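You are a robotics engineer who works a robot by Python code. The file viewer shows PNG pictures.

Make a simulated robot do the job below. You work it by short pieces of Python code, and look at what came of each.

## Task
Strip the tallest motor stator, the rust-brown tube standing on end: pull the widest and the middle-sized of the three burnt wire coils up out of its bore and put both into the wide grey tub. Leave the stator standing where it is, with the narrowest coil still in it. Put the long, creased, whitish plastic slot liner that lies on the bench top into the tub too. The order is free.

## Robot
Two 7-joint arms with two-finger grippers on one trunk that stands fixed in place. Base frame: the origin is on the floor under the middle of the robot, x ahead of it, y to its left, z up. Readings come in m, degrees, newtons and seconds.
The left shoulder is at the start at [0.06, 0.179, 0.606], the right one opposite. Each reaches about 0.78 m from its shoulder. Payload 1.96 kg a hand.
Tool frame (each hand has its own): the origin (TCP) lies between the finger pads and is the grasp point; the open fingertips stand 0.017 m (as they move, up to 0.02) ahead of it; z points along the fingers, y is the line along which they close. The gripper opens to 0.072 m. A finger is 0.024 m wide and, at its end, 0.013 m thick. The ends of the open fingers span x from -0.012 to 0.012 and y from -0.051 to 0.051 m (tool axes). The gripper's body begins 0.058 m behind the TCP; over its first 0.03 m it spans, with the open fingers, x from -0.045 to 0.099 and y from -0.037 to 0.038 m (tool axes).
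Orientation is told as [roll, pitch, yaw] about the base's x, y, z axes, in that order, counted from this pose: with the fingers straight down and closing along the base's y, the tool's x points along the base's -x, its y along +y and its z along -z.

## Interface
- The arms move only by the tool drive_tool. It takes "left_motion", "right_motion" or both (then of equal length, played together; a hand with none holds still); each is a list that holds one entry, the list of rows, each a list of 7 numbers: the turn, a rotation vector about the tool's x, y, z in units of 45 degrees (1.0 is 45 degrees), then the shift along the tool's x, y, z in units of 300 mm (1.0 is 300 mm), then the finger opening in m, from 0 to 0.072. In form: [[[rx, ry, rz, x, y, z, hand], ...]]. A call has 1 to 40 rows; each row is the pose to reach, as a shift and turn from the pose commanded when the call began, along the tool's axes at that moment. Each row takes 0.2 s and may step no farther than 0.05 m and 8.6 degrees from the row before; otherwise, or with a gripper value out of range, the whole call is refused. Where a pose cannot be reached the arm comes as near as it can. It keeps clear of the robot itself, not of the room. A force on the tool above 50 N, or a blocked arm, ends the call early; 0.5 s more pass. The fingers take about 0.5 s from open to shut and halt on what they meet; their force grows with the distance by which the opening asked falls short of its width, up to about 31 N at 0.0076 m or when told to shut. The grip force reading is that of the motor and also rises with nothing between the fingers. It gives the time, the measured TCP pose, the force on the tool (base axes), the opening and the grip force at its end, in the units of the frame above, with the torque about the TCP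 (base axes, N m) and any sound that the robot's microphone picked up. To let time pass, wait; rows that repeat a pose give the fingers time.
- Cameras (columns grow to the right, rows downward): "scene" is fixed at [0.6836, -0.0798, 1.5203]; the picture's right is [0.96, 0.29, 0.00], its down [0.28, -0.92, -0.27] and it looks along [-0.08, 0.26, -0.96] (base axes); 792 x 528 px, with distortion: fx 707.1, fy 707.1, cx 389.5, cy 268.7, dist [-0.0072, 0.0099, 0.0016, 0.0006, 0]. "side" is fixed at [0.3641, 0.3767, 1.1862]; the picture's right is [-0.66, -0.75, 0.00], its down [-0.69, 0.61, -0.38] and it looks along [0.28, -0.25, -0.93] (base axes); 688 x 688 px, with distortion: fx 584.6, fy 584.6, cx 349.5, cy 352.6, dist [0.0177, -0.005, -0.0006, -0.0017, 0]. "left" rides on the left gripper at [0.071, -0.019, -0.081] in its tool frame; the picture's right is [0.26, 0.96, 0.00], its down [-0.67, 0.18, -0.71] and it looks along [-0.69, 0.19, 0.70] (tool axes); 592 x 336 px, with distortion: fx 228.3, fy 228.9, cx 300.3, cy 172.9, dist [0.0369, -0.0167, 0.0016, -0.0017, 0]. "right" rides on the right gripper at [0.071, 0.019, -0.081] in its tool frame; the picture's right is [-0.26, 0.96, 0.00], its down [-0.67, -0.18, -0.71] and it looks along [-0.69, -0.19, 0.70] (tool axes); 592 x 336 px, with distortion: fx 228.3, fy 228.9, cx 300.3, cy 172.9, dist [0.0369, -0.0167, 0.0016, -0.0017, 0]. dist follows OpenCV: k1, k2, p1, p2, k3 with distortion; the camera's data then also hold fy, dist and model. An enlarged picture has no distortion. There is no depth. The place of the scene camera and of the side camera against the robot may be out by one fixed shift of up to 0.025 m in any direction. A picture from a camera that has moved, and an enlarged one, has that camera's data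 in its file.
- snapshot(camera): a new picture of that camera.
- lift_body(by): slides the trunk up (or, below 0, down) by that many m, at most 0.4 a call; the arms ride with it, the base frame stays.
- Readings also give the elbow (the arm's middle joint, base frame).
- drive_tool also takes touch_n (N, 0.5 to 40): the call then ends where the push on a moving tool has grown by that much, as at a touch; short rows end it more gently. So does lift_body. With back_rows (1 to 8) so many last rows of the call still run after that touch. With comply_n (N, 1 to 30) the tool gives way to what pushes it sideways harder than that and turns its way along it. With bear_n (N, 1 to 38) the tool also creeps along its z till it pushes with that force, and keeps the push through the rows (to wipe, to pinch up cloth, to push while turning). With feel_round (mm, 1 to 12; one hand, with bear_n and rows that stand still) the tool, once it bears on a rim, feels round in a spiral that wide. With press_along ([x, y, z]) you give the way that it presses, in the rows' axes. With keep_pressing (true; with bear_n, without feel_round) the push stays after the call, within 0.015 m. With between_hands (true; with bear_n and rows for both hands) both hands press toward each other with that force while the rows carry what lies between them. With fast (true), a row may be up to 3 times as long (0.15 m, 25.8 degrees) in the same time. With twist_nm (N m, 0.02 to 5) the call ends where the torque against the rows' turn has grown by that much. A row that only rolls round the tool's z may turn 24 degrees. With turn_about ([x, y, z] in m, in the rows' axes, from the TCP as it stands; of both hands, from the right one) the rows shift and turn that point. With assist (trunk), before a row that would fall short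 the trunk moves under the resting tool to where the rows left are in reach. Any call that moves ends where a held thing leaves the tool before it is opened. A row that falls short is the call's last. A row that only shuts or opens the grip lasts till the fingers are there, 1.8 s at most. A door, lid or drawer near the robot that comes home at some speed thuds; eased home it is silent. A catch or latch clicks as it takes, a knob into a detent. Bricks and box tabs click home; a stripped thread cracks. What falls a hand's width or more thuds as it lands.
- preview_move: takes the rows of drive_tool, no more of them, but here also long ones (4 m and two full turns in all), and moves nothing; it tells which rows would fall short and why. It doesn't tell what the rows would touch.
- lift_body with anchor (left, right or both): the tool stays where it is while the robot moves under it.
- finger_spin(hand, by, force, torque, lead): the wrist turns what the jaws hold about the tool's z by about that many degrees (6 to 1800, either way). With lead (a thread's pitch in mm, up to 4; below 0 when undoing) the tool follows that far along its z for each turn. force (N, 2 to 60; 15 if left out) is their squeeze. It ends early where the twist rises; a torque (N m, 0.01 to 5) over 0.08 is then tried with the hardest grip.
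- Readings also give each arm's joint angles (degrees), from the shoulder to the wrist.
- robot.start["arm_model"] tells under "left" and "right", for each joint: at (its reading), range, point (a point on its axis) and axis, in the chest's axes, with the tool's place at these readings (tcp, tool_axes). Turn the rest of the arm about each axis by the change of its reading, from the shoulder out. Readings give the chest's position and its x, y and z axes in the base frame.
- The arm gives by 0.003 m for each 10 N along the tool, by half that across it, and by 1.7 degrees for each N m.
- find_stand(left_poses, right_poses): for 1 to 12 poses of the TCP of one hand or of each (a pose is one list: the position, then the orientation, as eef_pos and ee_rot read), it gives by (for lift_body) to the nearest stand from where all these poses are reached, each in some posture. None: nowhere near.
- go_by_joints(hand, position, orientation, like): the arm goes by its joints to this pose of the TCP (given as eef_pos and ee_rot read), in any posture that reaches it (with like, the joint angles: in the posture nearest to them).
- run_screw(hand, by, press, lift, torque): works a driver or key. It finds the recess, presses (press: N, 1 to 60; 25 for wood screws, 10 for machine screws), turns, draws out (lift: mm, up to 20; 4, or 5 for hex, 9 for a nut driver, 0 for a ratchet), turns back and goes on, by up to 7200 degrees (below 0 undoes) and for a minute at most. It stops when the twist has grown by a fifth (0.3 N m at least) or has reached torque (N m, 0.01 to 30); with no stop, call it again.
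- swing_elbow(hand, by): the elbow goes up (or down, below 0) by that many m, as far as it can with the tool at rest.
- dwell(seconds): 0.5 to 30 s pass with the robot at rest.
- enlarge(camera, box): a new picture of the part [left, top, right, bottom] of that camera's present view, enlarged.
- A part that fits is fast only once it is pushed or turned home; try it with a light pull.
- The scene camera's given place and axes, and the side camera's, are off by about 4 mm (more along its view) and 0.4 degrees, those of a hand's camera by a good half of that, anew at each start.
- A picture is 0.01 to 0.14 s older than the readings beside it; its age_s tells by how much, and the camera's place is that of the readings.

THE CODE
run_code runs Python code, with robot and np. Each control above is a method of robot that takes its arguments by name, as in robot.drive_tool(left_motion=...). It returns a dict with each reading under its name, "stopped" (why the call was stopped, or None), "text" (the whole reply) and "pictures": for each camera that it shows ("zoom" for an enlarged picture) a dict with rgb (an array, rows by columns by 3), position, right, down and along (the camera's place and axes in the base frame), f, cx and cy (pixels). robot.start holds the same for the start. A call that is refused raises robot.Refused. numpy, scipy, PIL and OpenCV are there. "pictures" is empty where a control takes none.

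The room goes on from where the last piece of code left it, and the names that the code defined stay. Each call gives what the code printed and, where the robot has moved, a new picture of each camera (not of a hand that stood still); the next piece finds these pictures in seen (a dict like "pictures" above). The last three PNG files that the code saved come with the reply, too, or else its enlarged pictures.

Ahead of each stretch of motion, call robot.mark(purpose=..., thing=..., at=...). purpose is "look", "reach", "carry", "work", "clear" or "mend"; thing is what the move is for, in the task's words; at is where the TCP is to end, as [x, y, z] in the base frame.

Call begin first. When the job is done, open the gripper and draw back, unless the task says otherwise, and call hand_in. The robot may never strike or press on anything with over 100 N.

Request:
begin()

```text
The code runs in /workdir/runs/start0.
t: 0.0
left_eef_pos: [0.3117, 0.439, 0.3923]
left_ee_rot: [-0.1, 0.0, -0.1]
left_force: [-0.1, -0.3, 0.0]
left_moment: [0.01, -0.01, 0.01]
left_finger_gap: 0.0718
left_gripper_force: 0.0
left_joint angles: [51.8, 29.2, 6.3, 117.8, -5.7, 33.2, -41.6]
left_elbow: [0.1626, 0.3037, 0.8248]
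right_eef_pos: [0.3974, 0.0604, 0.4923]
right_ee_rot: [-0.1, 0.0, 0.0]
right_force: [-0.1, 0.2, 0.0]
right_moment: [0.02, 0.01, -0.01]
right_finger_gap: 0.072
right_gripper_force: 0.1
right_joint angles: [-32.9, 23.7, 2.9, 102.6, -1.5, 53.6, 36.5]
right_elbow: [0.1795, -0.1014, 0.8385]
trunk travel left (down, up): [-0.151, 0.839]
chest position: [0.0009, 0.0021, 0.6059]
chest axes: [[1.0, -0.0004, -0.0013], [0.0004, 1.0, -0.0014], [0.0013, 0.0014, 1.0]]
at 0 s; pictures: scene, right, left, side
```

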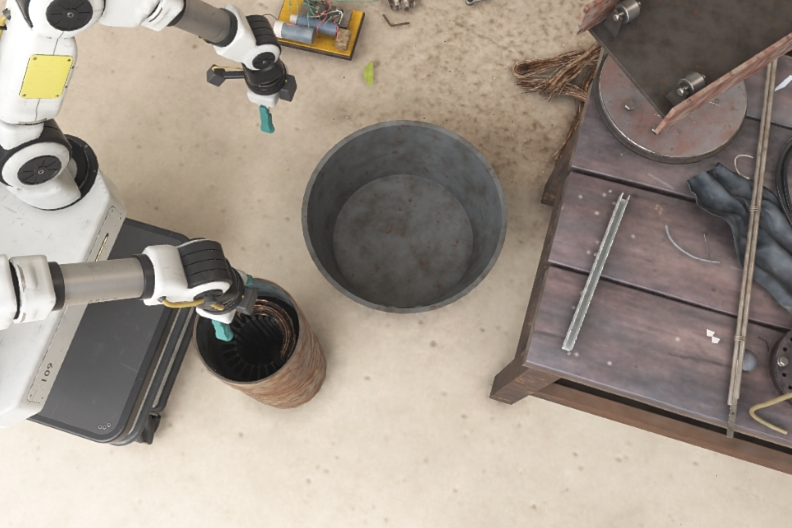

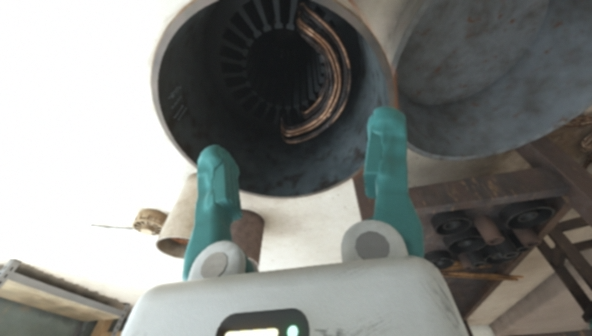

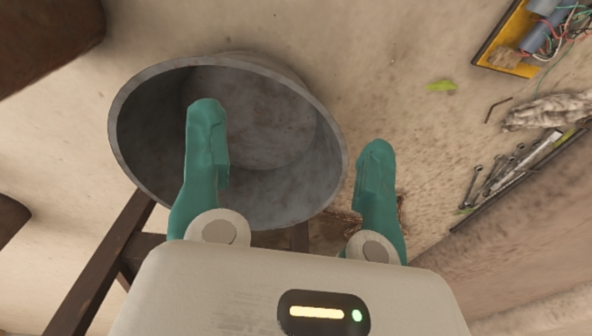

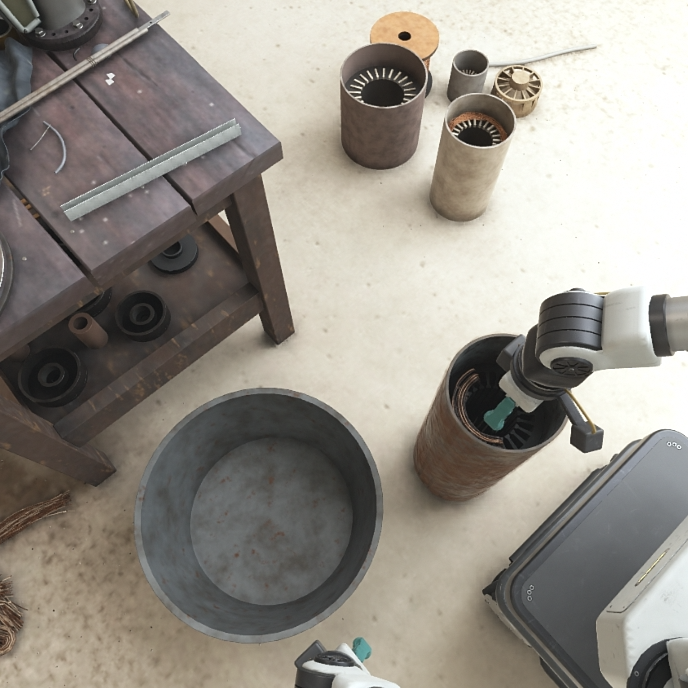

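```python
from PIL import Image
import cv2, json
print(robot.start.keys())
for k,v in robot.start['pictures'].items():
    print(k,{a:(b if a!='rgb' else b.shape) for a,b in v.items()})
print(robot.start['arm_model'])
z1=robot.enlarge(camera='right',box=[200,0,400,170])
z2=robot.enlarge(camera='side',box=[430,325,580,475])
z3=robot.enlarge(camera='scene',box=[180,265,340,415])
for z in (z1,z2,z3): print({a:(b if a!='rgb' else b.shape) for a,b in z['pictures']['zoom'].items()})
```

```text
dict_keys(['stopped', 'text', 't', 'left_eef_pos', 'left_ee_rot', 'left_force', 'left_moment', 'left_finger_gap', 'left_gripper_force', 'left_joint angles', 'left_elbow', 'right_eef_pos', 'right_ee_rot', 'right_force', 'right_moment', 'right_finger_gap', 'right_gripper_force', 'right_joint angles', 'right_elbow', 'trunk travel left (down, up)', 'chest position', 'chest axes', 'pictures', 'arm_model'])
scene {'position': array([ 0.6836, -0.0798,  1.5203]), 'right': array([0.9569, 0.2905, 0.    ]), 'down': array([ 0.2796, -0.9209, -0.2717]), 'along': array([-0.079 ,  0.26  , -0.9624]), 'f': 707.1, 'cx': 389.5, 'cy': 268.7, 'fy': 707.1, 'dist': array([-0.0072,  0.0099,  0.0016,  0.0006,  0.    ]), 'model': 'radial', 'age_s': 0.057, 'rgb': (528, 792, 3)}
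right {'position': array([0.327 , 0.0801, 0.574 ]), 'right': array([ 0.2644,  0.9645, -0.0011]), 'down': array([ 0.6753, -0.1844,  0.7141]), 'along': array([ 0.6886, -0.1895, -0.7   ]), 'f': 228.3, 'cx': 300.3, 'cy': 172.9, 'fy': 228.9, 'dist': array([ 0.0369, -0.0167,  0.0016, -0.0017,  0.    ]), 'model': 'radial', 'age_s': 0.024, 'rgb': (336, 592, 3)}
left {'position': array([0.2405, 0.4198, 0.4733]), 'right': array([-0.2603,  0.9655,  0.001 ]), 'down': array([0.6745, 0.181 , 0.7158]), 'along': array([ 0.6909,  0.1869, -0.6983]), 'f': 228.3, 'cx': 300.3, 'cy': 172.9, 'fy': 228.9, 'dist': array([ 0.0369, -0.0167,  0.0016, -0.0017,  0.    ]), 'model': 'radial', 'age_s': 0.043, 'rgb': (336, 592, 3)}
side {'position': array([0.3641, 0.3767, 1.1862]), 'right': array([-0.6618, -0.7496,  0.    ]), 'down': array([-0.694 ,  0.6127, -0.378 ]), 'along': array([ 0.2834, -0.2502, -0.9258]), 'f': 584.6, 'cx': 349.5, 'cy': 352.6, 'fy': 584.6, 'dist': array([ 0.0177, -0.005 , -0.0006, -0.0017,  0.    ]), 'model': 'radial', 'age_s': 0.07, 'rgb': (688, 688, 3)}
{'left': {'at': [51.84, 29.24, 6.33, 117.76, -5.65, 33.23, -41.61], 'range': [[-129.0, 129.0], [-18.0, 155.0], [-147.0, 147.0], [2.0, 147.0], [-164.0, 164.0], [-115.0, 55.0], [-172.0, 172.0]], 'point': [[0.0593, 0.1778, -0.0993], [0.0592, 0.1777, 0.0007], [0.0835, 0.2087, 0.0715], [0.1619, 0.3023, 0.2198], [0.2223, 0.3605, 0.1551], [0.3099, 0.4382, -0.0227], [0.3101, 0.4384, -0.0927]], 'axis': [[-0.0013, -0.0014, 1.0], [-0.7862, 0.6179, -0.0002], [-0.3007, -0.3828, -0.8735], [-0.7219, 0.6899, -0.0539], [-0.4115, -0.3654, 0.835], [-0.6636, 0.7481, 0.0003], [-0.0019, -0.0021, 1.0]], 'slides': [False, False, False, False, False, False, False], 'tcp': [0.3103, 0.4386, -0.2107], 'tool_axes': [[-1.0, 0.0005, -0.0019], [0.0005, 1.0, 0.0021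], [0.0019, 0.0021, -1.0]]}, 'right': {'at': [-32.92, 23.72, 2.94, 102.64, -1.46, 53.65, 36.49], 'range': [[-129.0, 129.0], [-18.0, 155.0], [-147.0, 147.0], [2.0, 147.0], [-164.0, 164.0], [-115.0, 55.0], [-172.0, 172.0]], 'point': [[0.0593, -0.1793, -0.0998], [0.0592, -0.1794, 0.0002], [0.0864, -0.1618, 0.0744], [0.1756, -0.1021, 0.2337], [0.2575, -0.0426, 0.2024], [0.3956, 0.0595, 0.0767], [0.3957, 0.0597, 0.0067]], 'axis': [[0.0013, 0.0014, -1.0], [-0.5434, 0.8395, 0.0005], [0.3364, 0.2173, 0.9163], [-0.5821, 0.8128, 0.021], [0.6487, 0.4798, -0.5907], [-0.5944, 0.8041, 0.0004], [0.0019, 0.0018, -1.0]], 'slides': [False, False, False, False, False, False, False], 'tcp': [0.396, 0.0599, -0.1113], 'tool_axes': [[-1.0, 0.0004, -0.0019], [0.0004, 1.0, 0.0018], [0.0019, 0.0018, -1.0]]}}
{'position': array([0.327 , 0.0801, 0.574 ]), 'right': array([ 0.2644,  0.9645, -0.0011]), 'down': array([ 0.6753, -0.1844,  0.7141]), 'along': array([ 0.6886, -0.1895, -0.7   ]), 'f': 456.0, 'cx': 296.1, 'cy': 340.2, 'age_s': 0.024, 'rgb': (335, 592, 3)}
{'position': array([0.3641, 0.3767, 1.1862]), 'right': array([-0.6618, -0.7496,  0.    ]), 'down': array([-0.694 ,  0.6127, -0.378 ]), 'along': array([ 0.2834, -0.2502, -0.9258]), 'f': 2682.6, 'cx': -369.5, 'cy': 126.4, 'age_s': 0.07, 'rgb': (688, 688, 3)}
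{'position': array([ 0.6836, -0.0798,  1.5203]), 'right': array([0.9569, 0.2905, 0.    ]), 'down': array([ 0.2796, -0.9209, -0.2717]), 'along': array([-0.079 ,  0.26  , -0.9624]), 'f': 2468.5, 'cx': 848.4, 'cy': 13.2, 'age_s': 0.057, 'rgb': (524, 792, 3)}
at 0 s; pictures: 002_zoom.png, 003_zoom.png, 004_zoom.png
```

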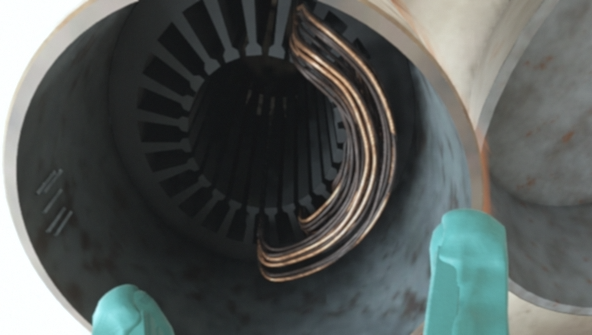

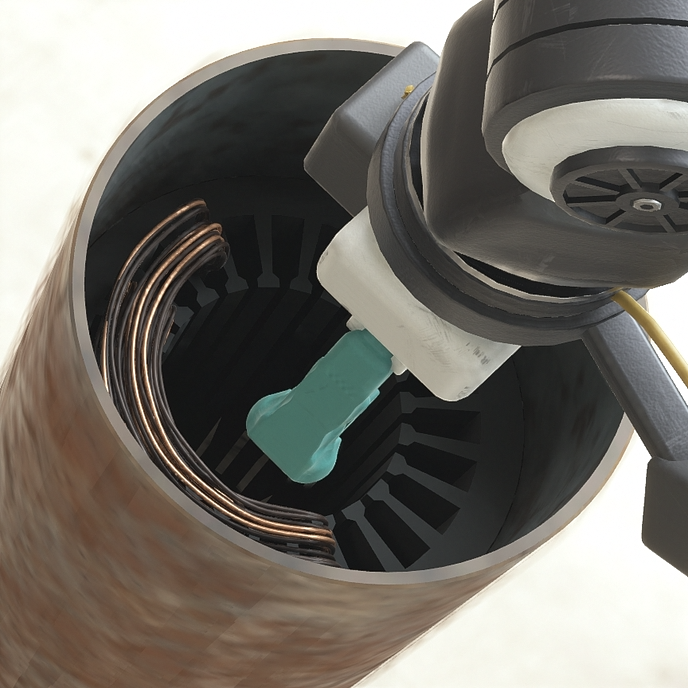

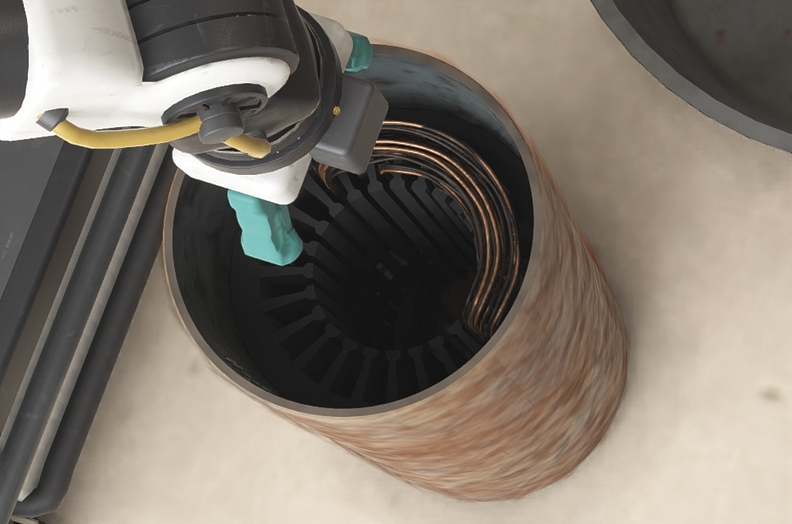

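```python
Z={}
def zoom(cam,box,name,gamma=0.6,scale=1):
    z=robot.enlarge(camera=cam,box=box)['pictures']['zoom']
    Z[name]=z
    im=(255*(z['rgb']/255.)**gamma).astype(np.uint8)
    if scale!=1: im=cv2.resize(im,None,fx=scale,fy=scale,interpolation=cv2.INTER_CUBIC)
    Image.fromarray(im).save(name+'.png')
    return z
Z['r0']=z1['pictures']['zoom'];Z['si0']=z2['pictures']['zoom'];Z['sc0']=z3['pictures']['zoom']
zoom('right',[215,0,395,150],'r1',scale=2)
zoom('side',[445,360,535,450],'si1')
zoom('scene',[230,290,305,370],'sc1',scale=1.5)
for k in Z: print(k,Z[k]['f'],Z[k]['cx'],Z[k]['cy'],Z[k]['rgb'].shape)
```

```text
r0 456.0 296.1 340.2 (335, 592, 3)
si0 2682.6 -369.5 126.4 (688, 688, 3)
sc0 2468.5 848.4 13.2 (524, 792, 3)
r1 517.1 285.0 386.1 (335, 592, 3)
si1 4470.1 -730.4 -56.7 (688, 688, 3)
sc1 4629.3 1195.0 -139.3 (524, 792, 3)
at 0 s; pictures: r1.png, si1.png, sc1.png
```

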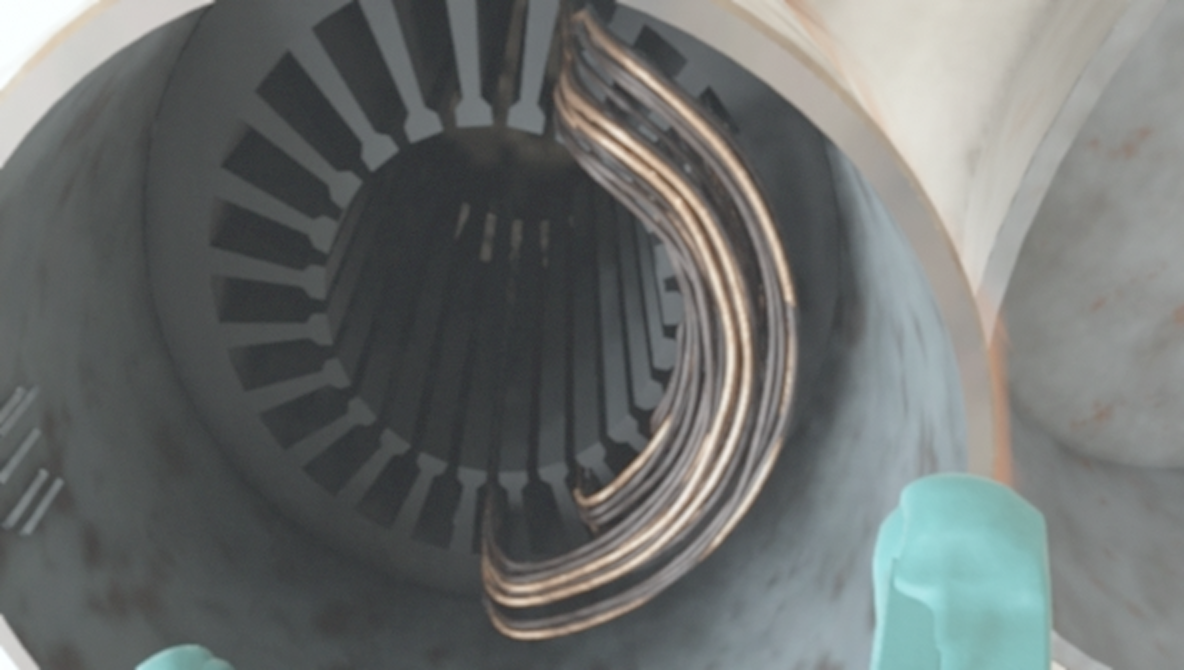

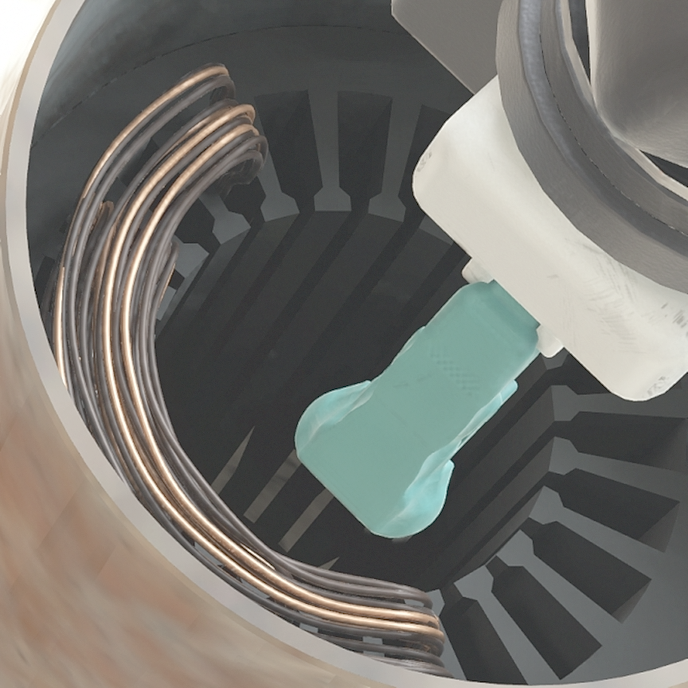

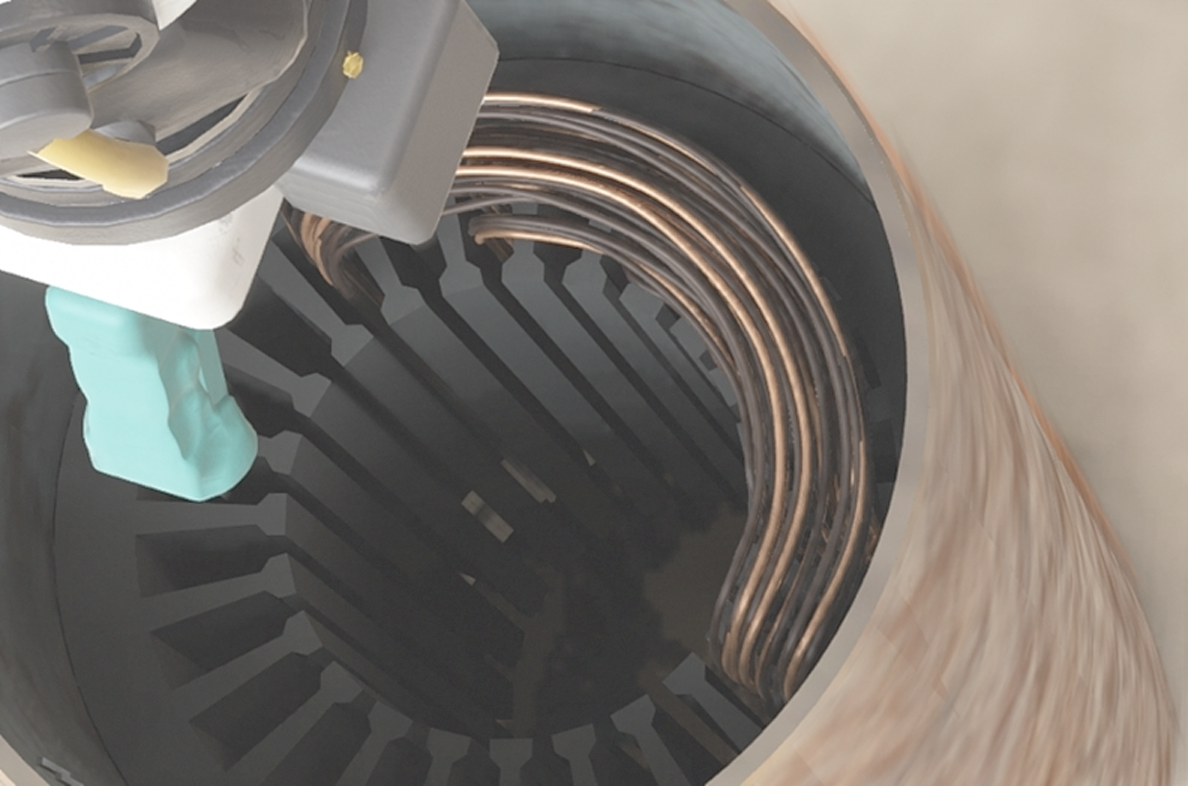

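```python
from scipy.optimize import least_squares
from scipy.spatial.transform import Rotation as Rot
def camR(c):
    M=np.array([c['right'],c['down'],c['along']],float)
    U,_,Vt=np.linalg.svd(M); return U@Vt
def Kd(c):
    return np.array([[c['f'],0,c['cx']],[0,c.get('fy',c['f']),c['cy']],[0,0,1.]]), np.array(c.get('dist',np.zeros(5)),float)
def ray(c,u,v):
    K,d=Kd(c)
    p=cv2.undistortPoints(np.array([[[u,v]]],float),K,d)[0,0]
    r=camR(c).T@np.array([p[0],p[1],1.]); return r/np.linalg.norm(r)
def proj(c,P,sh=np.zeros(3)):
    K,d=Kd(c)
    Q=(np.atleast_2d(P)-(np.array(c['position'])+sh))@camR(c).T
    return cv2.projectPoints(Q.reshape(-1,1,3),np.zeros(3),np.zeros(3),K,d)[0][:,0]
def onz(c,u,v,z,sh=np.zeros(3)):
    r=ray(c,u,v);p=np.array(c['position'])+sh; return p+r*(z-p[2])/r[2]
def tri(obs):
    A=np.zeros((3,3));b=np.zeros(3);L=[]
    for o in obs:
        c,u,v=o[:3]; sh=o[3] if len(o)>3 else np.zeros(3)
        r=ray(c,u,v);M=np.eye(3)-np.outer(r,r);p=np.array(c['position'])+sh
        A+=M;b+=M@p;L.append((M,p))
    X=np.linalg.solve(A,b)
    return X,[round(float(np.linalg.norm(M@(X-p))),4) for M,p in L]
S0=robot.start['pictures']
# inner rim edge points
rim={'si0':[(330,51),(250,64),(180,100),(122,163),(91,232),(86,300),(107,385),(170,480),(250,538),(330,566),(400,571),(480,559),(550,518),(600,460),(620,420)],
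     'sc0':[(173,230),(182,292),(215,352),(270,393),(335,408),(400,399),(465,366),(512,309),(533,240),(527,175),(495,112),(440,68),(390,54)],
     'r0':[(17,170),(30,235),(70,300),(25,110),(62,52),(120,10),(370,30),(420,70),(458,130),(473,190)]}
for z in (0.36,0.38,0.40,0.42,0.44):
    for k in rim:
        P=np.array([onz(Z[k],u,v,z) for u,v in rim[k]])
        f=least_squares(lambda p:np.hypot(P[:,0]-p[0],P[:,1]-p[1])-p[2],[.4,.05,.08])
        print(z,k,f.x.round(4),np.std(f.fun).round(4))
```

```text
0.36 si0 [0.4146 0.017  0.0885] 0.0003
0.36 sc0 [0.3935 0.064  0.0861] 0.0004
0.36 r0 [0.4627 0.016  0.1195] 0.0006
0.38 si0 [0.4134 0.0257 0.0864] 0.0003
0.38 sc0 [0.3985 0.0615 0.0846] 0.0004
0.38 r0 [0.4501 0.022  0.1083] 0.0005
0.4 si0 [0.4122 0.0344 0.0842] 0.0003
0.4 sc0 [0.4035 0.059  0.0831] 0.0003
0.4 r0 [0.4374 0.028  0.0972] 0.0005
0.42 si0 [0.4109 0.0431 0.0821] 0.0003
0.42 sc0 [0.4085 0.0565 0.0816] 0.0003
0.42 r0 [0.4247 0.034  0.086 ] 0.0004
0.44 si0 [0.4097 0.0518 0.0799] 0.0003
0.44 sc0 [0.4135 0.054  0.0802] 0.0003
0.44 r0 [0.412  0.04   0.0748] 0.0004
at 0 s; pictures: none, as the robot has not moved
```

```python
def res(p):
    cx,cy,z,r=p[:4]; sh=p[4:7]; d=p[7:10]
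    out=[]
    for k in rim:
        s={'si0':sh+d,'sc0':sh-d,'r0':np.zeros(3)}[k]
        P=np.array([onz(Z[k],u,v,z,s) for u,v in rim[k]])
        out+=list((np.hypot(P[:,0]-cx,P[:,1]-cy)-r)/0.0005)
    out+=list(sh/0.015)+list(d/0.005)
    return out
f=least_squares(res,[.41,.04,.43,.08,0,0,0,0,0,0]);print(f.x.round(4))
SH={'side':f.x[4:7]+f.x[7:10],'scene':f.x[4:7]-f.x[7:10]}
C=f.x[:2].copy(); 
bore={'r1':[(u/2,v/2) for u,v in [(470,127),(420,141),(380,168),(350,200),(335,240),(327,285),(330,330),(347,372),(370,408),(402,437),(437,459),(474,470),(512,473),(552,465),(590,448),(625,422),(530,132)]],
 'si1':[(332,211),(282,216),(235,236),(385,217),(553,405),(551,455),(538,500),(510,540),(472,573)]}
for z in (0.32,0.33,0.34,0.35,0.36,0.37,0.38):
    for k in bore:
        P=np.array([onz(Z[k],u,v,z,SH['side'] if k=='si1' else np.zeros(3)) for u,v in bore[k]])
        g=least_squares(lambda p:np.hypot(P[:,0]-p[0],P[:,1]-p[1])-p[2],[.4,.05,.08])
        print(z,k,g.x.round(4),np.std(g.fun).round(4))
# outer top wire corner at far end
print(tri([(Z['r1'],500/2,628/2),(Z['si1'],222,70,SH['side'])]))
print(tri([(Z['r1'],492/2,596/2),(Z['si1'],250,110,SH['side'])]))
# overlay fingertips
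for cam in ('scene','side'):
    im=S0[cam]['rgb'].copy()
    im=cv2.resize(im,None,fx=2,fy=2,interpolation=cv2.INTER_CUBIC)
    for h in ('left','right'):
        p=np.array(robot.start[h+'_eef_pos'])
        for dy in (-0.051,-0.036,0.036,0.051):
          for dx in (-0.012,0.012):
            q=proj(S0[cam],p+[dx,dy,-0.017],SH[cam])[0]
            cv2.circle(im,(int(q[0]*2+.5),int(q[1]*2+.5)),2,(255,0,0),-1)
    Image.fromarray(im).save(cam+'_ov.png')
```

```text
[ 0.4182  0.0371  0.4302  0.0803  0.0068 -0.0152 -0.0069  0.0015  0.002
  0.0006]
0.32 r1 [0.4209 0.0359 0.041 ] 0.0002
0.32 si1 [0.4188 0.035  0.0404] 0.0001
0.33 r1 [0.4172 0.0377 0.0394] 0.0002
0.33 si1 [0.4183 0.0388 0.0399] 0.0001
0.34 r1 [0.4135 0.0394 0.0377] 0.0002
0.34 si1 [0.4177 0.0427 0.0395] 0.0001
0.35 r1 [0.4098 0.0411 0.0361] 0.0002
0.35 si1 [0.4172 0.0465 0.039 ] 0.0001
0.36 r1 [0.4062 0.0429 0.0345] 0.0002
0.36 si1 [0.4166 0.0503 0.0385] 0.0001
0.37 r1 [0.4025 0.0446 0.0329] 0.0002
0.37 si1 [0.4161 0.0541 0.0381] 0.0001
0.38 r1 [0.3988 0.0464 0.0313] 0.0002
0.38 si1 [0.4156 0.0579 0.0376] 0.0001
(array([0.47972851, 0.01989791, 0.36177662]), [0.0006, 0.0006])
(array([0.4705871 , 0.02091116, 0.36025819]), [0.0009, 0.0009])
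at 0 s; pictures: scene_ov.png, side_ov.png
```

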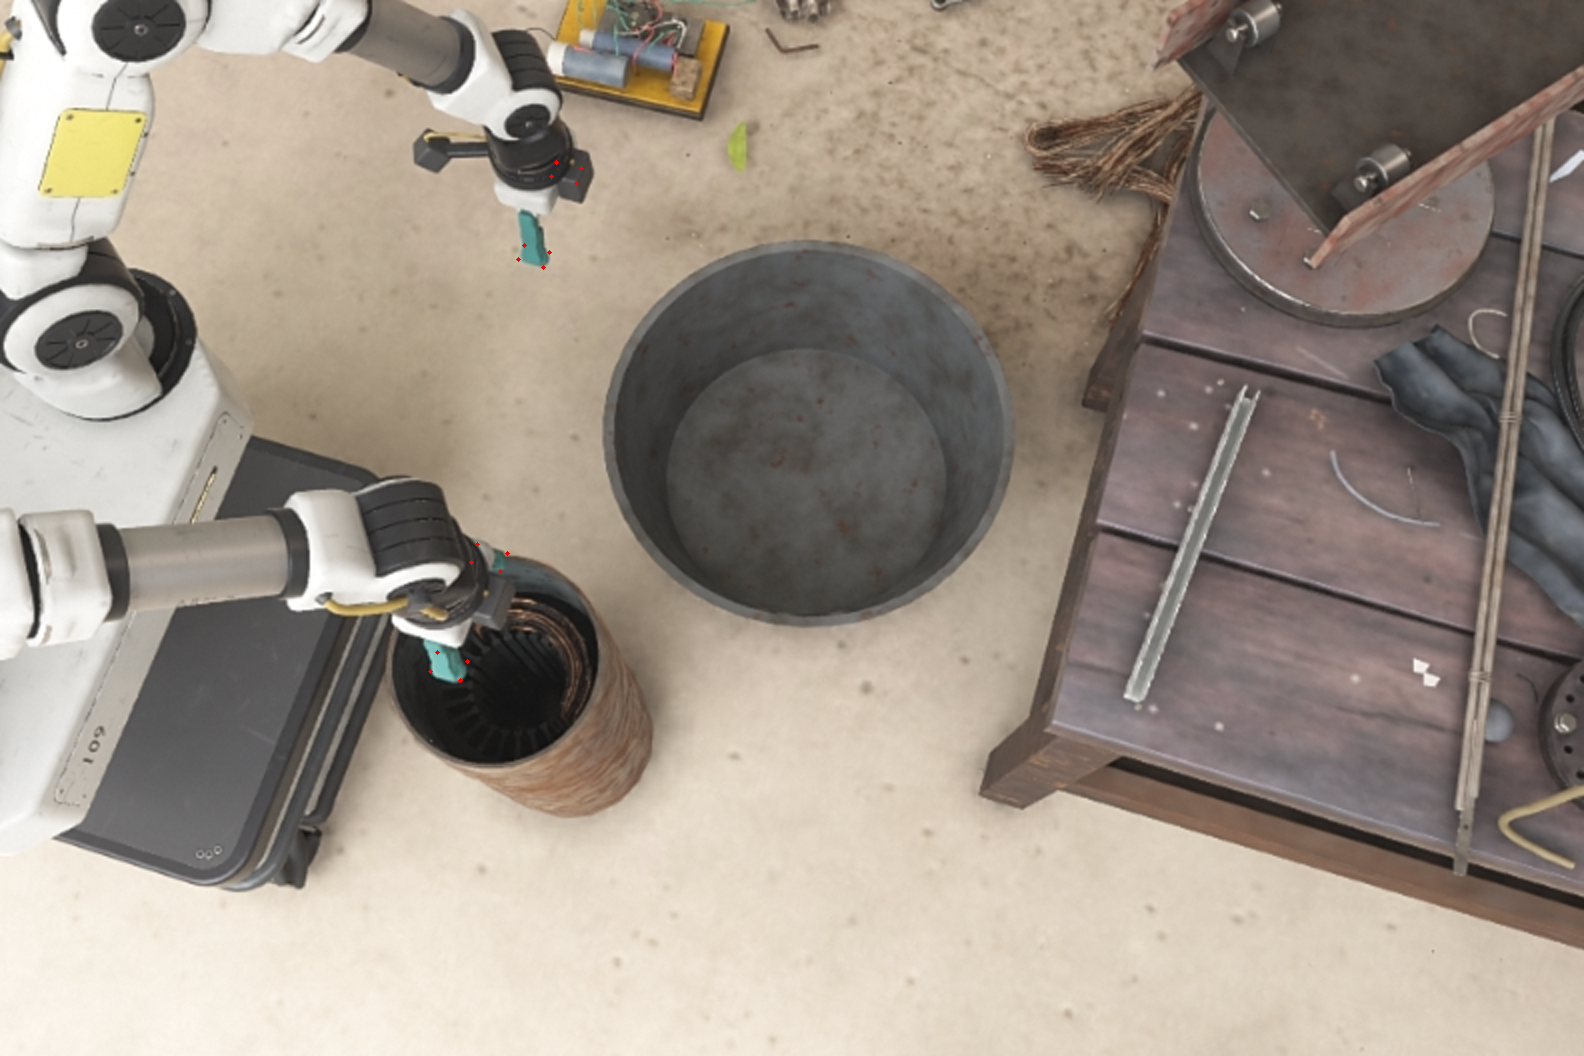

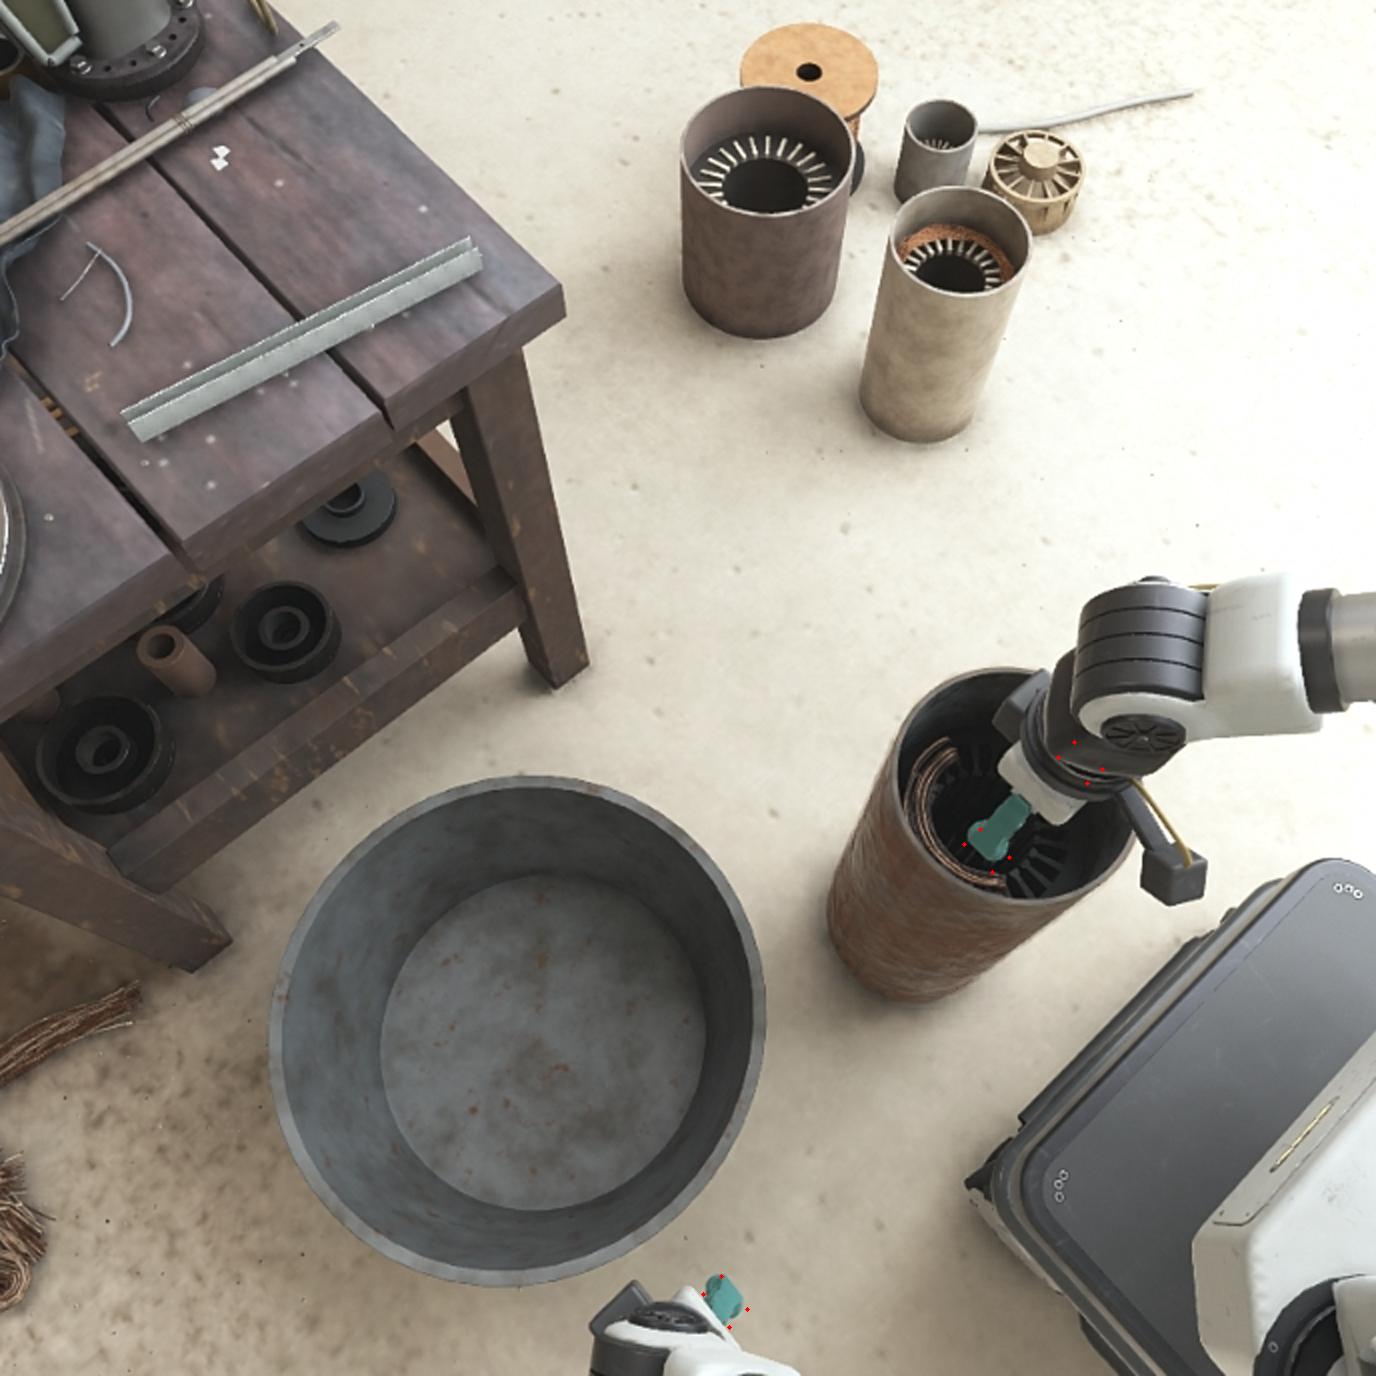

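```python
from scipy.interpolate import splprep, splev
def dens(pts,n=300):
    pts=np.array(pts,float);t,_=splprep(pts.T,s=len(pts)*0.5,k=min(3,len(pts)-1));return np.array(splev(np.linspace(0,1,n),t)).T
def curve3d(cA,ptsA,shA,cB,ptsB,shB,zs=np.arange(0.32,0.42,0.0005)):
    D=dens(ptsB)
    for u,v in ptsA:
        P=np.array([onz(cA,u,v,z,shA) for z in zs]);q=proj(cB,P,shB)
        d=np.linalg.norm(q[:,None]-D[None],axis=2).min(1);i=d.argmin()
        X=P[i];ok=zs[d<d[i]+3]
        print(X.round(4),'r %.4f th %.1f'%(np.hypot(*(X[:2]-C)),np.degrees(np.arctan2(X[1]-C[1],X[0]-C[0]))),'err %.1f'%d[i],ok.min().round(3),ok.max().round(3))
O=np.zeros(3)
a=np.array([(585,15),(640,68),(700,120),(750,190),(780,260),(790,305),(793,370),(775,445),(745,500),(700,555),(640,603),(580,627),(530,637),(500,628)])/2
b=np.array([(490,97),(540,100),(595,108),(680,140),(745,190),(790,250),(825,310),(845,355),(863,450),(858,520),(835,590),(805,640),(790,680)])/1.5
curve3d(Z['r1'],a,O,Z['sc1'],b,SH['scene'])
print()
a2=np.array([(565,100),(610,140),(660,185),(700,240),(725,310),(730,370),(712,440),(680,490),(640,530),(590,565),(540,588),(505,590)])/2
b2=np.array([(465,174),(520,174),(590,188),(660,225),(715,277),(755,340),(778,420),(780,490),(765,560),(735,620)])/1.5
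c2=np.array([(250,131),(215,146),(180,180),(148,230),(130,290),(127,350),(140,410),(175,475),(230,540),(300,590),(370,612),(430,620)])
curve3d(Z['r1'],a2,O,Z['sc1'],b2,SH['scene']);print()
curve3d(Z['si1'],c2,SH['side'],Z['sc1'],b2,SH['scene'])
zoom('scene',[195,30,315,140],'gl',gamma=0.7,scale=1.5)
zoom('side',[480,310,620,460],'gr',gamma=0.7,scale=1.5)
```

```text
[0.3681 0.0717 0.32  ] r 0.0609 th 145.4 err 148.2 0.32 0.328
[0.3798 0.0804 0.32  ] r 0.0579 th 131.6 err 98.1 0.32 0.331
[0.3889 0.0901 0.3335] r 0.0607 th 119.0 err 48.3 0.325 0.342
[0.3968 0.0963 0.357 ] r 0.0630 th 109.9 err 8.9 0.354 0.361
[0.4079 0.0995 0.365 ] r 0.0633 th 99.4 err 0.2 0.361 0.369
[0.4306 0.1034 0.333 ] r 0.0675 th 79.4 err 0.1 0.328 0.372
[0.4221 0.0978 0.3815] r 0.0609 th 86.4 err 0.2 0.354 0.387
[0.4178 0.0904 0.4145] r 0.0534 th 90.4 err 0.2 0.361 0.417
[0.4587 0.0854 0.3635] r 0.0630 th 50.1 err 0.6 0.362 0.366
[0.4706 0.0728 0.3635] r 0.0634 th 34.3 err 0.7 0.363 0.365
[0.4802 0.0559 0.364 ] r 0.0648 th 16.9 err 0.7 0.364 0.365
[0.4827 0.0398 0.365 ] r 0.0646 th 2.4 err 1.0 0.365 0.366
[0.4813 0.0271 0.3665] r 0.0639 th -9.0 err 0.8 0.366 0.368
[0.4795 0.0195 0.3625] r 0.0637 th -16.0 err 0.6 0.362 0.363

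[0.3798 0.0643 0.3265] r 0.0471 th 144.7 err 103.9 0.32 0.339
[0.3869 0.0718 0.336 ] r 0.0468 th 132.0 err 65.1 0.326 0.346
[0.3938 0.0799 0.349 ] r 0.0493 th 119.7 err 23.4 0.344 0.354
[0.4018 0.0854 0.3605] r 0.0511 th 108.7 err 0.6 0.358 0.363
[0.4157 0.0879 0.362 ] r 0.0509 th 92.9 err 0.1 0.325 0.367
[0.4265 0.0868 0.3655] r 0.0504 th 80.5 err 1.0 0.354 0.378
[0.4428 0.0806 0.362 ] r 0.0500 th 60.5 err 0.2 0.359 0.407
[0.4543 0.0713 0.36  ] r 0.0498 th 43.5 err 0.7 0.358 0.362
[0.4626 0.0601 0.3595] r 0.0500 th 27.4 err 0.6 0.358 0.361
[0.4681 0.0463 0.361 ] r 0.0507 th 10.5 err 0.4 0.361 0.362
[0.4693 0.0332 0.364 ] r 0.0512 th -4.3 err 0.4 0.364 0.365
[0.4676 0.0247 0.364 ] r 0.0509 th -14.0 err 1.4 0.363 0.365

[0.4672 0.0253 0.361 ] r 0.0504 th -13.5 err 0.3 0.36 0.363
[0.4693 0.0336 0.3635] r 0.0512 th -3.8 err 0.4 0.362 0.366
[0.4689 0.0439 0.364 ] r 0.0511 th 7.7 err 0.6 0.361 0.42
[0.4647 0.0596 0.374 ] r 0.0517 th 25.9 err 0.3 0.361 0.39
[0.4608 0.0631 0.353 ] r 0.0499 th 31.4 err 2.4 0.338 0.369
[0.4525 0.0731 0.3555] r 0.0497 th 46.4 err 0.1 0.35 0.361
[0.4422 0.081  0.359 ] r 0.0500 th 61.4 err 0.6 0.357 0.362
[0.4286 0.0863 0.3625] r 0.0503 th 78.1 err 0.5 0.361 0.365
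[0.413  0.0876 0.3625] r 0.0508 th 95.9 err 0.6 0.361 0.364
[0.3978 0.0839 0.36  ] r 0.0511 th 113.5 err 0.9 0.359 0.362
[0.3862 0.0776 0.3615] r 0.0517 th 128.2 err 53.9 0.354 0.37
[0.3778 0.0722 0.3665] r 0.0536 th 139.0 err 97.1 0.356 0.378
at 0 s; pictures: gl.png, gr.png
```

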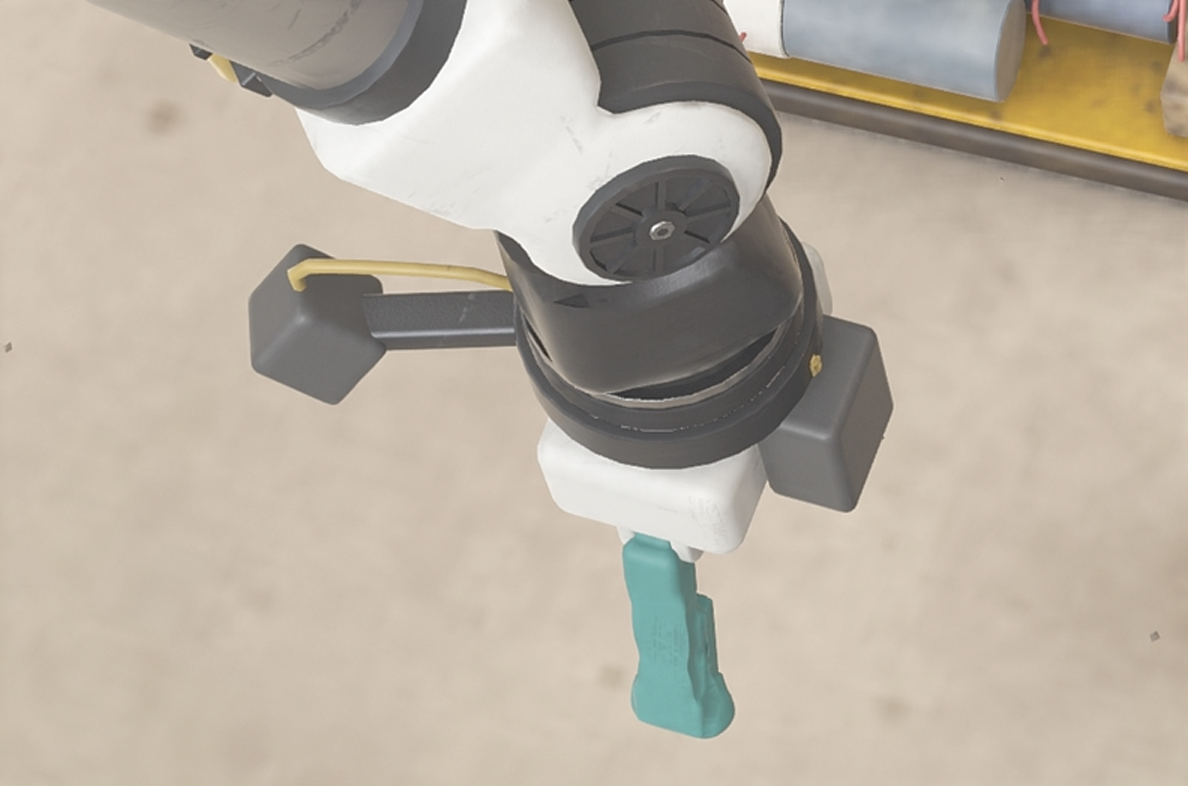

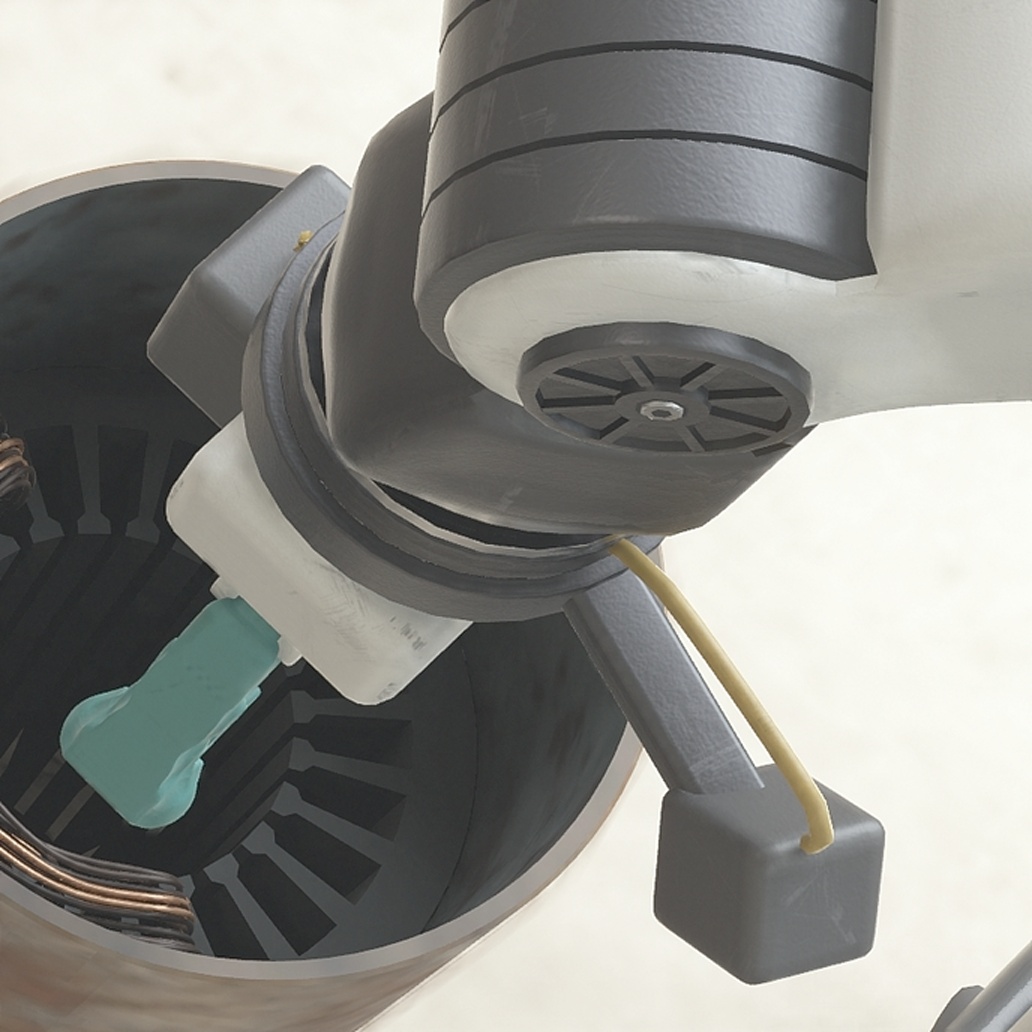

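```python
def ortho(c,z,sh=O,ctr=None,half=0.085,n=680,gamma=0.55,grid=True):
    ctr=C if ctr is None else ctr
    g=np.linspace(-half,half,n)
    X,Y=np.meshgrid(ctr[0]+g,ctr[1]-g)
    q=proj(c,np.stack([X.ravel(),Y.ravel(),np.full(X.size,z)],1),sh).astype(np.float32)
    im=cv2.remap(c['rgb'],q[:,0].reshape(n,n),q[:,1].reshape(n,n),cv2.INTER_CUBIC)
    im=(255*(im/255.)**gamma).astype(np.uint8)
    s=n/2/half
    if grid:
        for r in (0.04,0.08): cv2.circle(im,(n//2,n//2),int(r*s),(0,255,0),1)
        for t in range(0,360,30):
            u=np.array([np.cos(np.radians(t)),-np.sin(np.radians(t))])
            cv2.line(im,tuple((n/2+u*s*0.07).astype(int).tolist()),tuple((n/2+u*s*0.08).astype(int).tolist()),(255,255,0),1)
            cv2.putText(im,str(t),tuple((n/2+u*s*0.075).astype(int).tolist()),0,0.4,(255,255,0))
    return im
A=np.hstack([ortho(Z['r1'],.3275),ortho(Z['si1'],.3275,SH['side']),ortho(Z['sc1'],.3275,SH['scene'])])
B=np.hstack([ortho(Z['r1'],.362),ortho(Z['si1'],.362,SH['side']),ortho(Z['sc1'],.362,SH['scene'])])
Image.fromarray(A).save('oa.png');Image.fromarray(B).save('ob.png')
X,e=tri([(Z['r1'],582/2,500/2),(Z['si1'],175,247,SH['side'])]);print(X,e,np.hypot(*(X[:2]-C)),np.degrees(np.arctan2(X[1]-C[1],X[0]-C[0])))
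```

```text
[0.46243038 0.04568961 0.34026709] [0.0003, 0.0003] 0.04504309419310802 11.047099833000587
at 0 s; pictures: none, as the robot has not moved
```

View /workdir/runs/start0/oa.png

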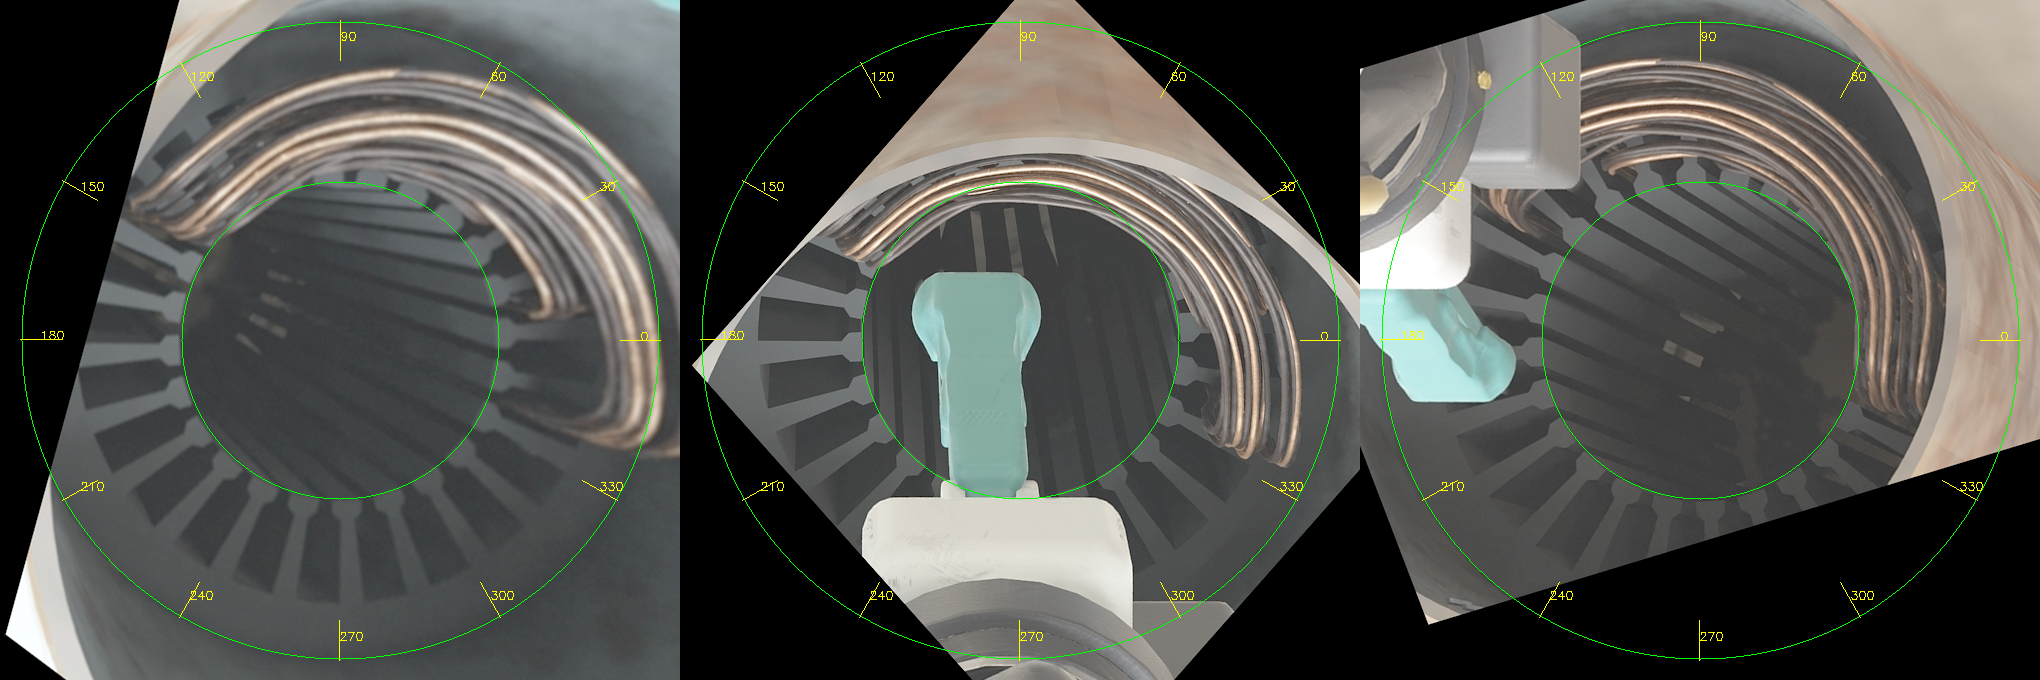

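View /workdir/runs/start0/ob.png

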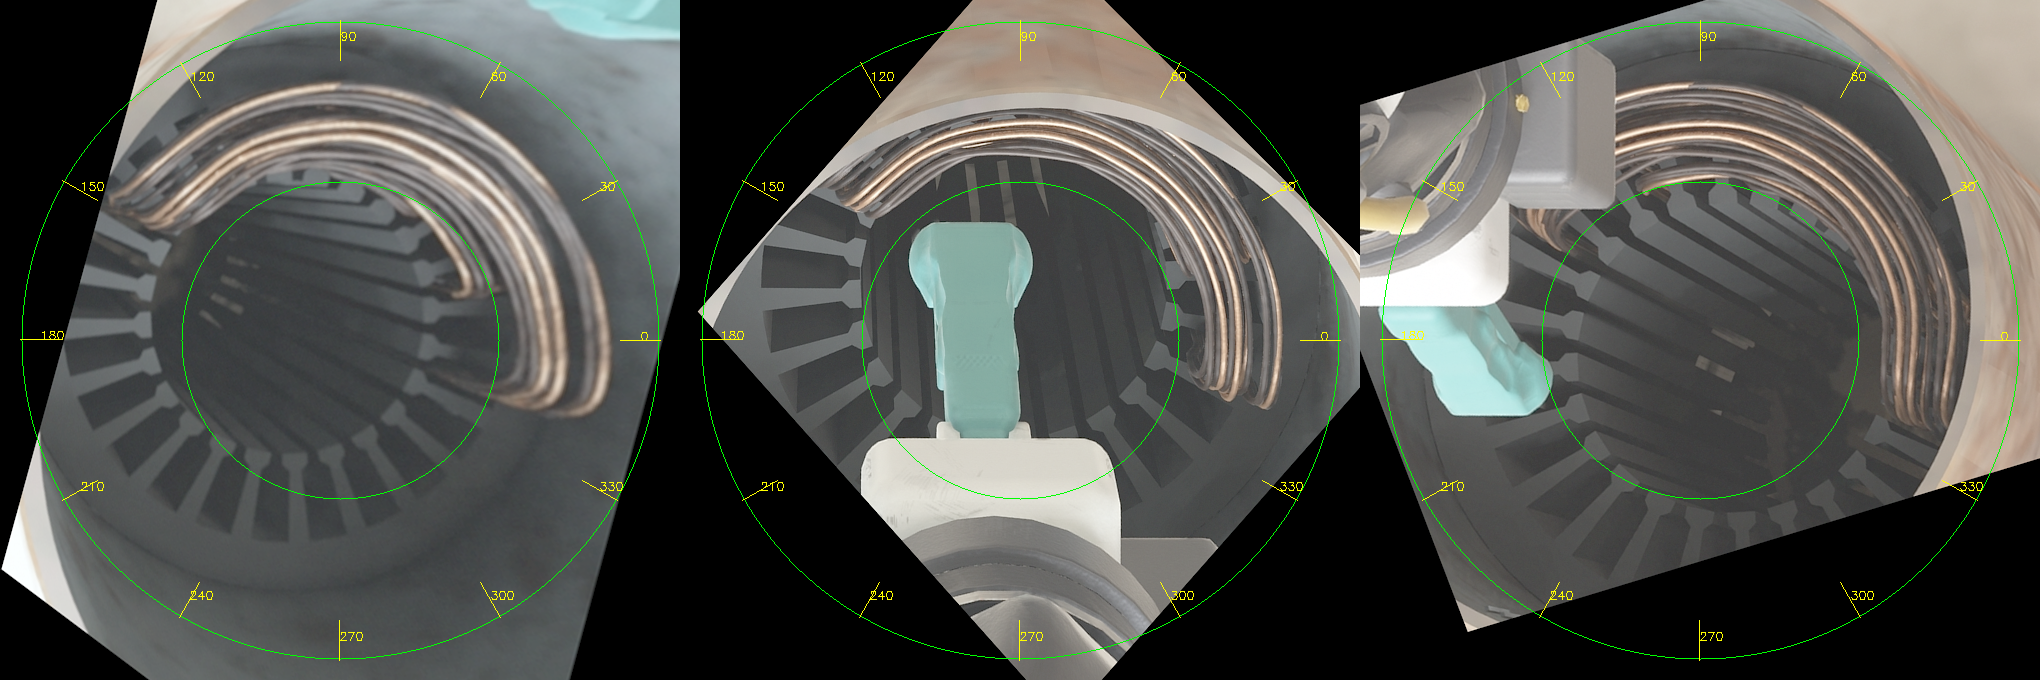

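```python
zoom('right',[265,92,363,148],'r2',gamma=0.5,scale=2)
zoom('right',[275,0,373,56],'r3',gamma=0.5,scale=2)
zoom('scene',[240,295,300,340],'sc2',gamma=0.5,scale=1.5)
```

```text
at 0 s; pictures: r2.png, r3.png, sc2.png
```

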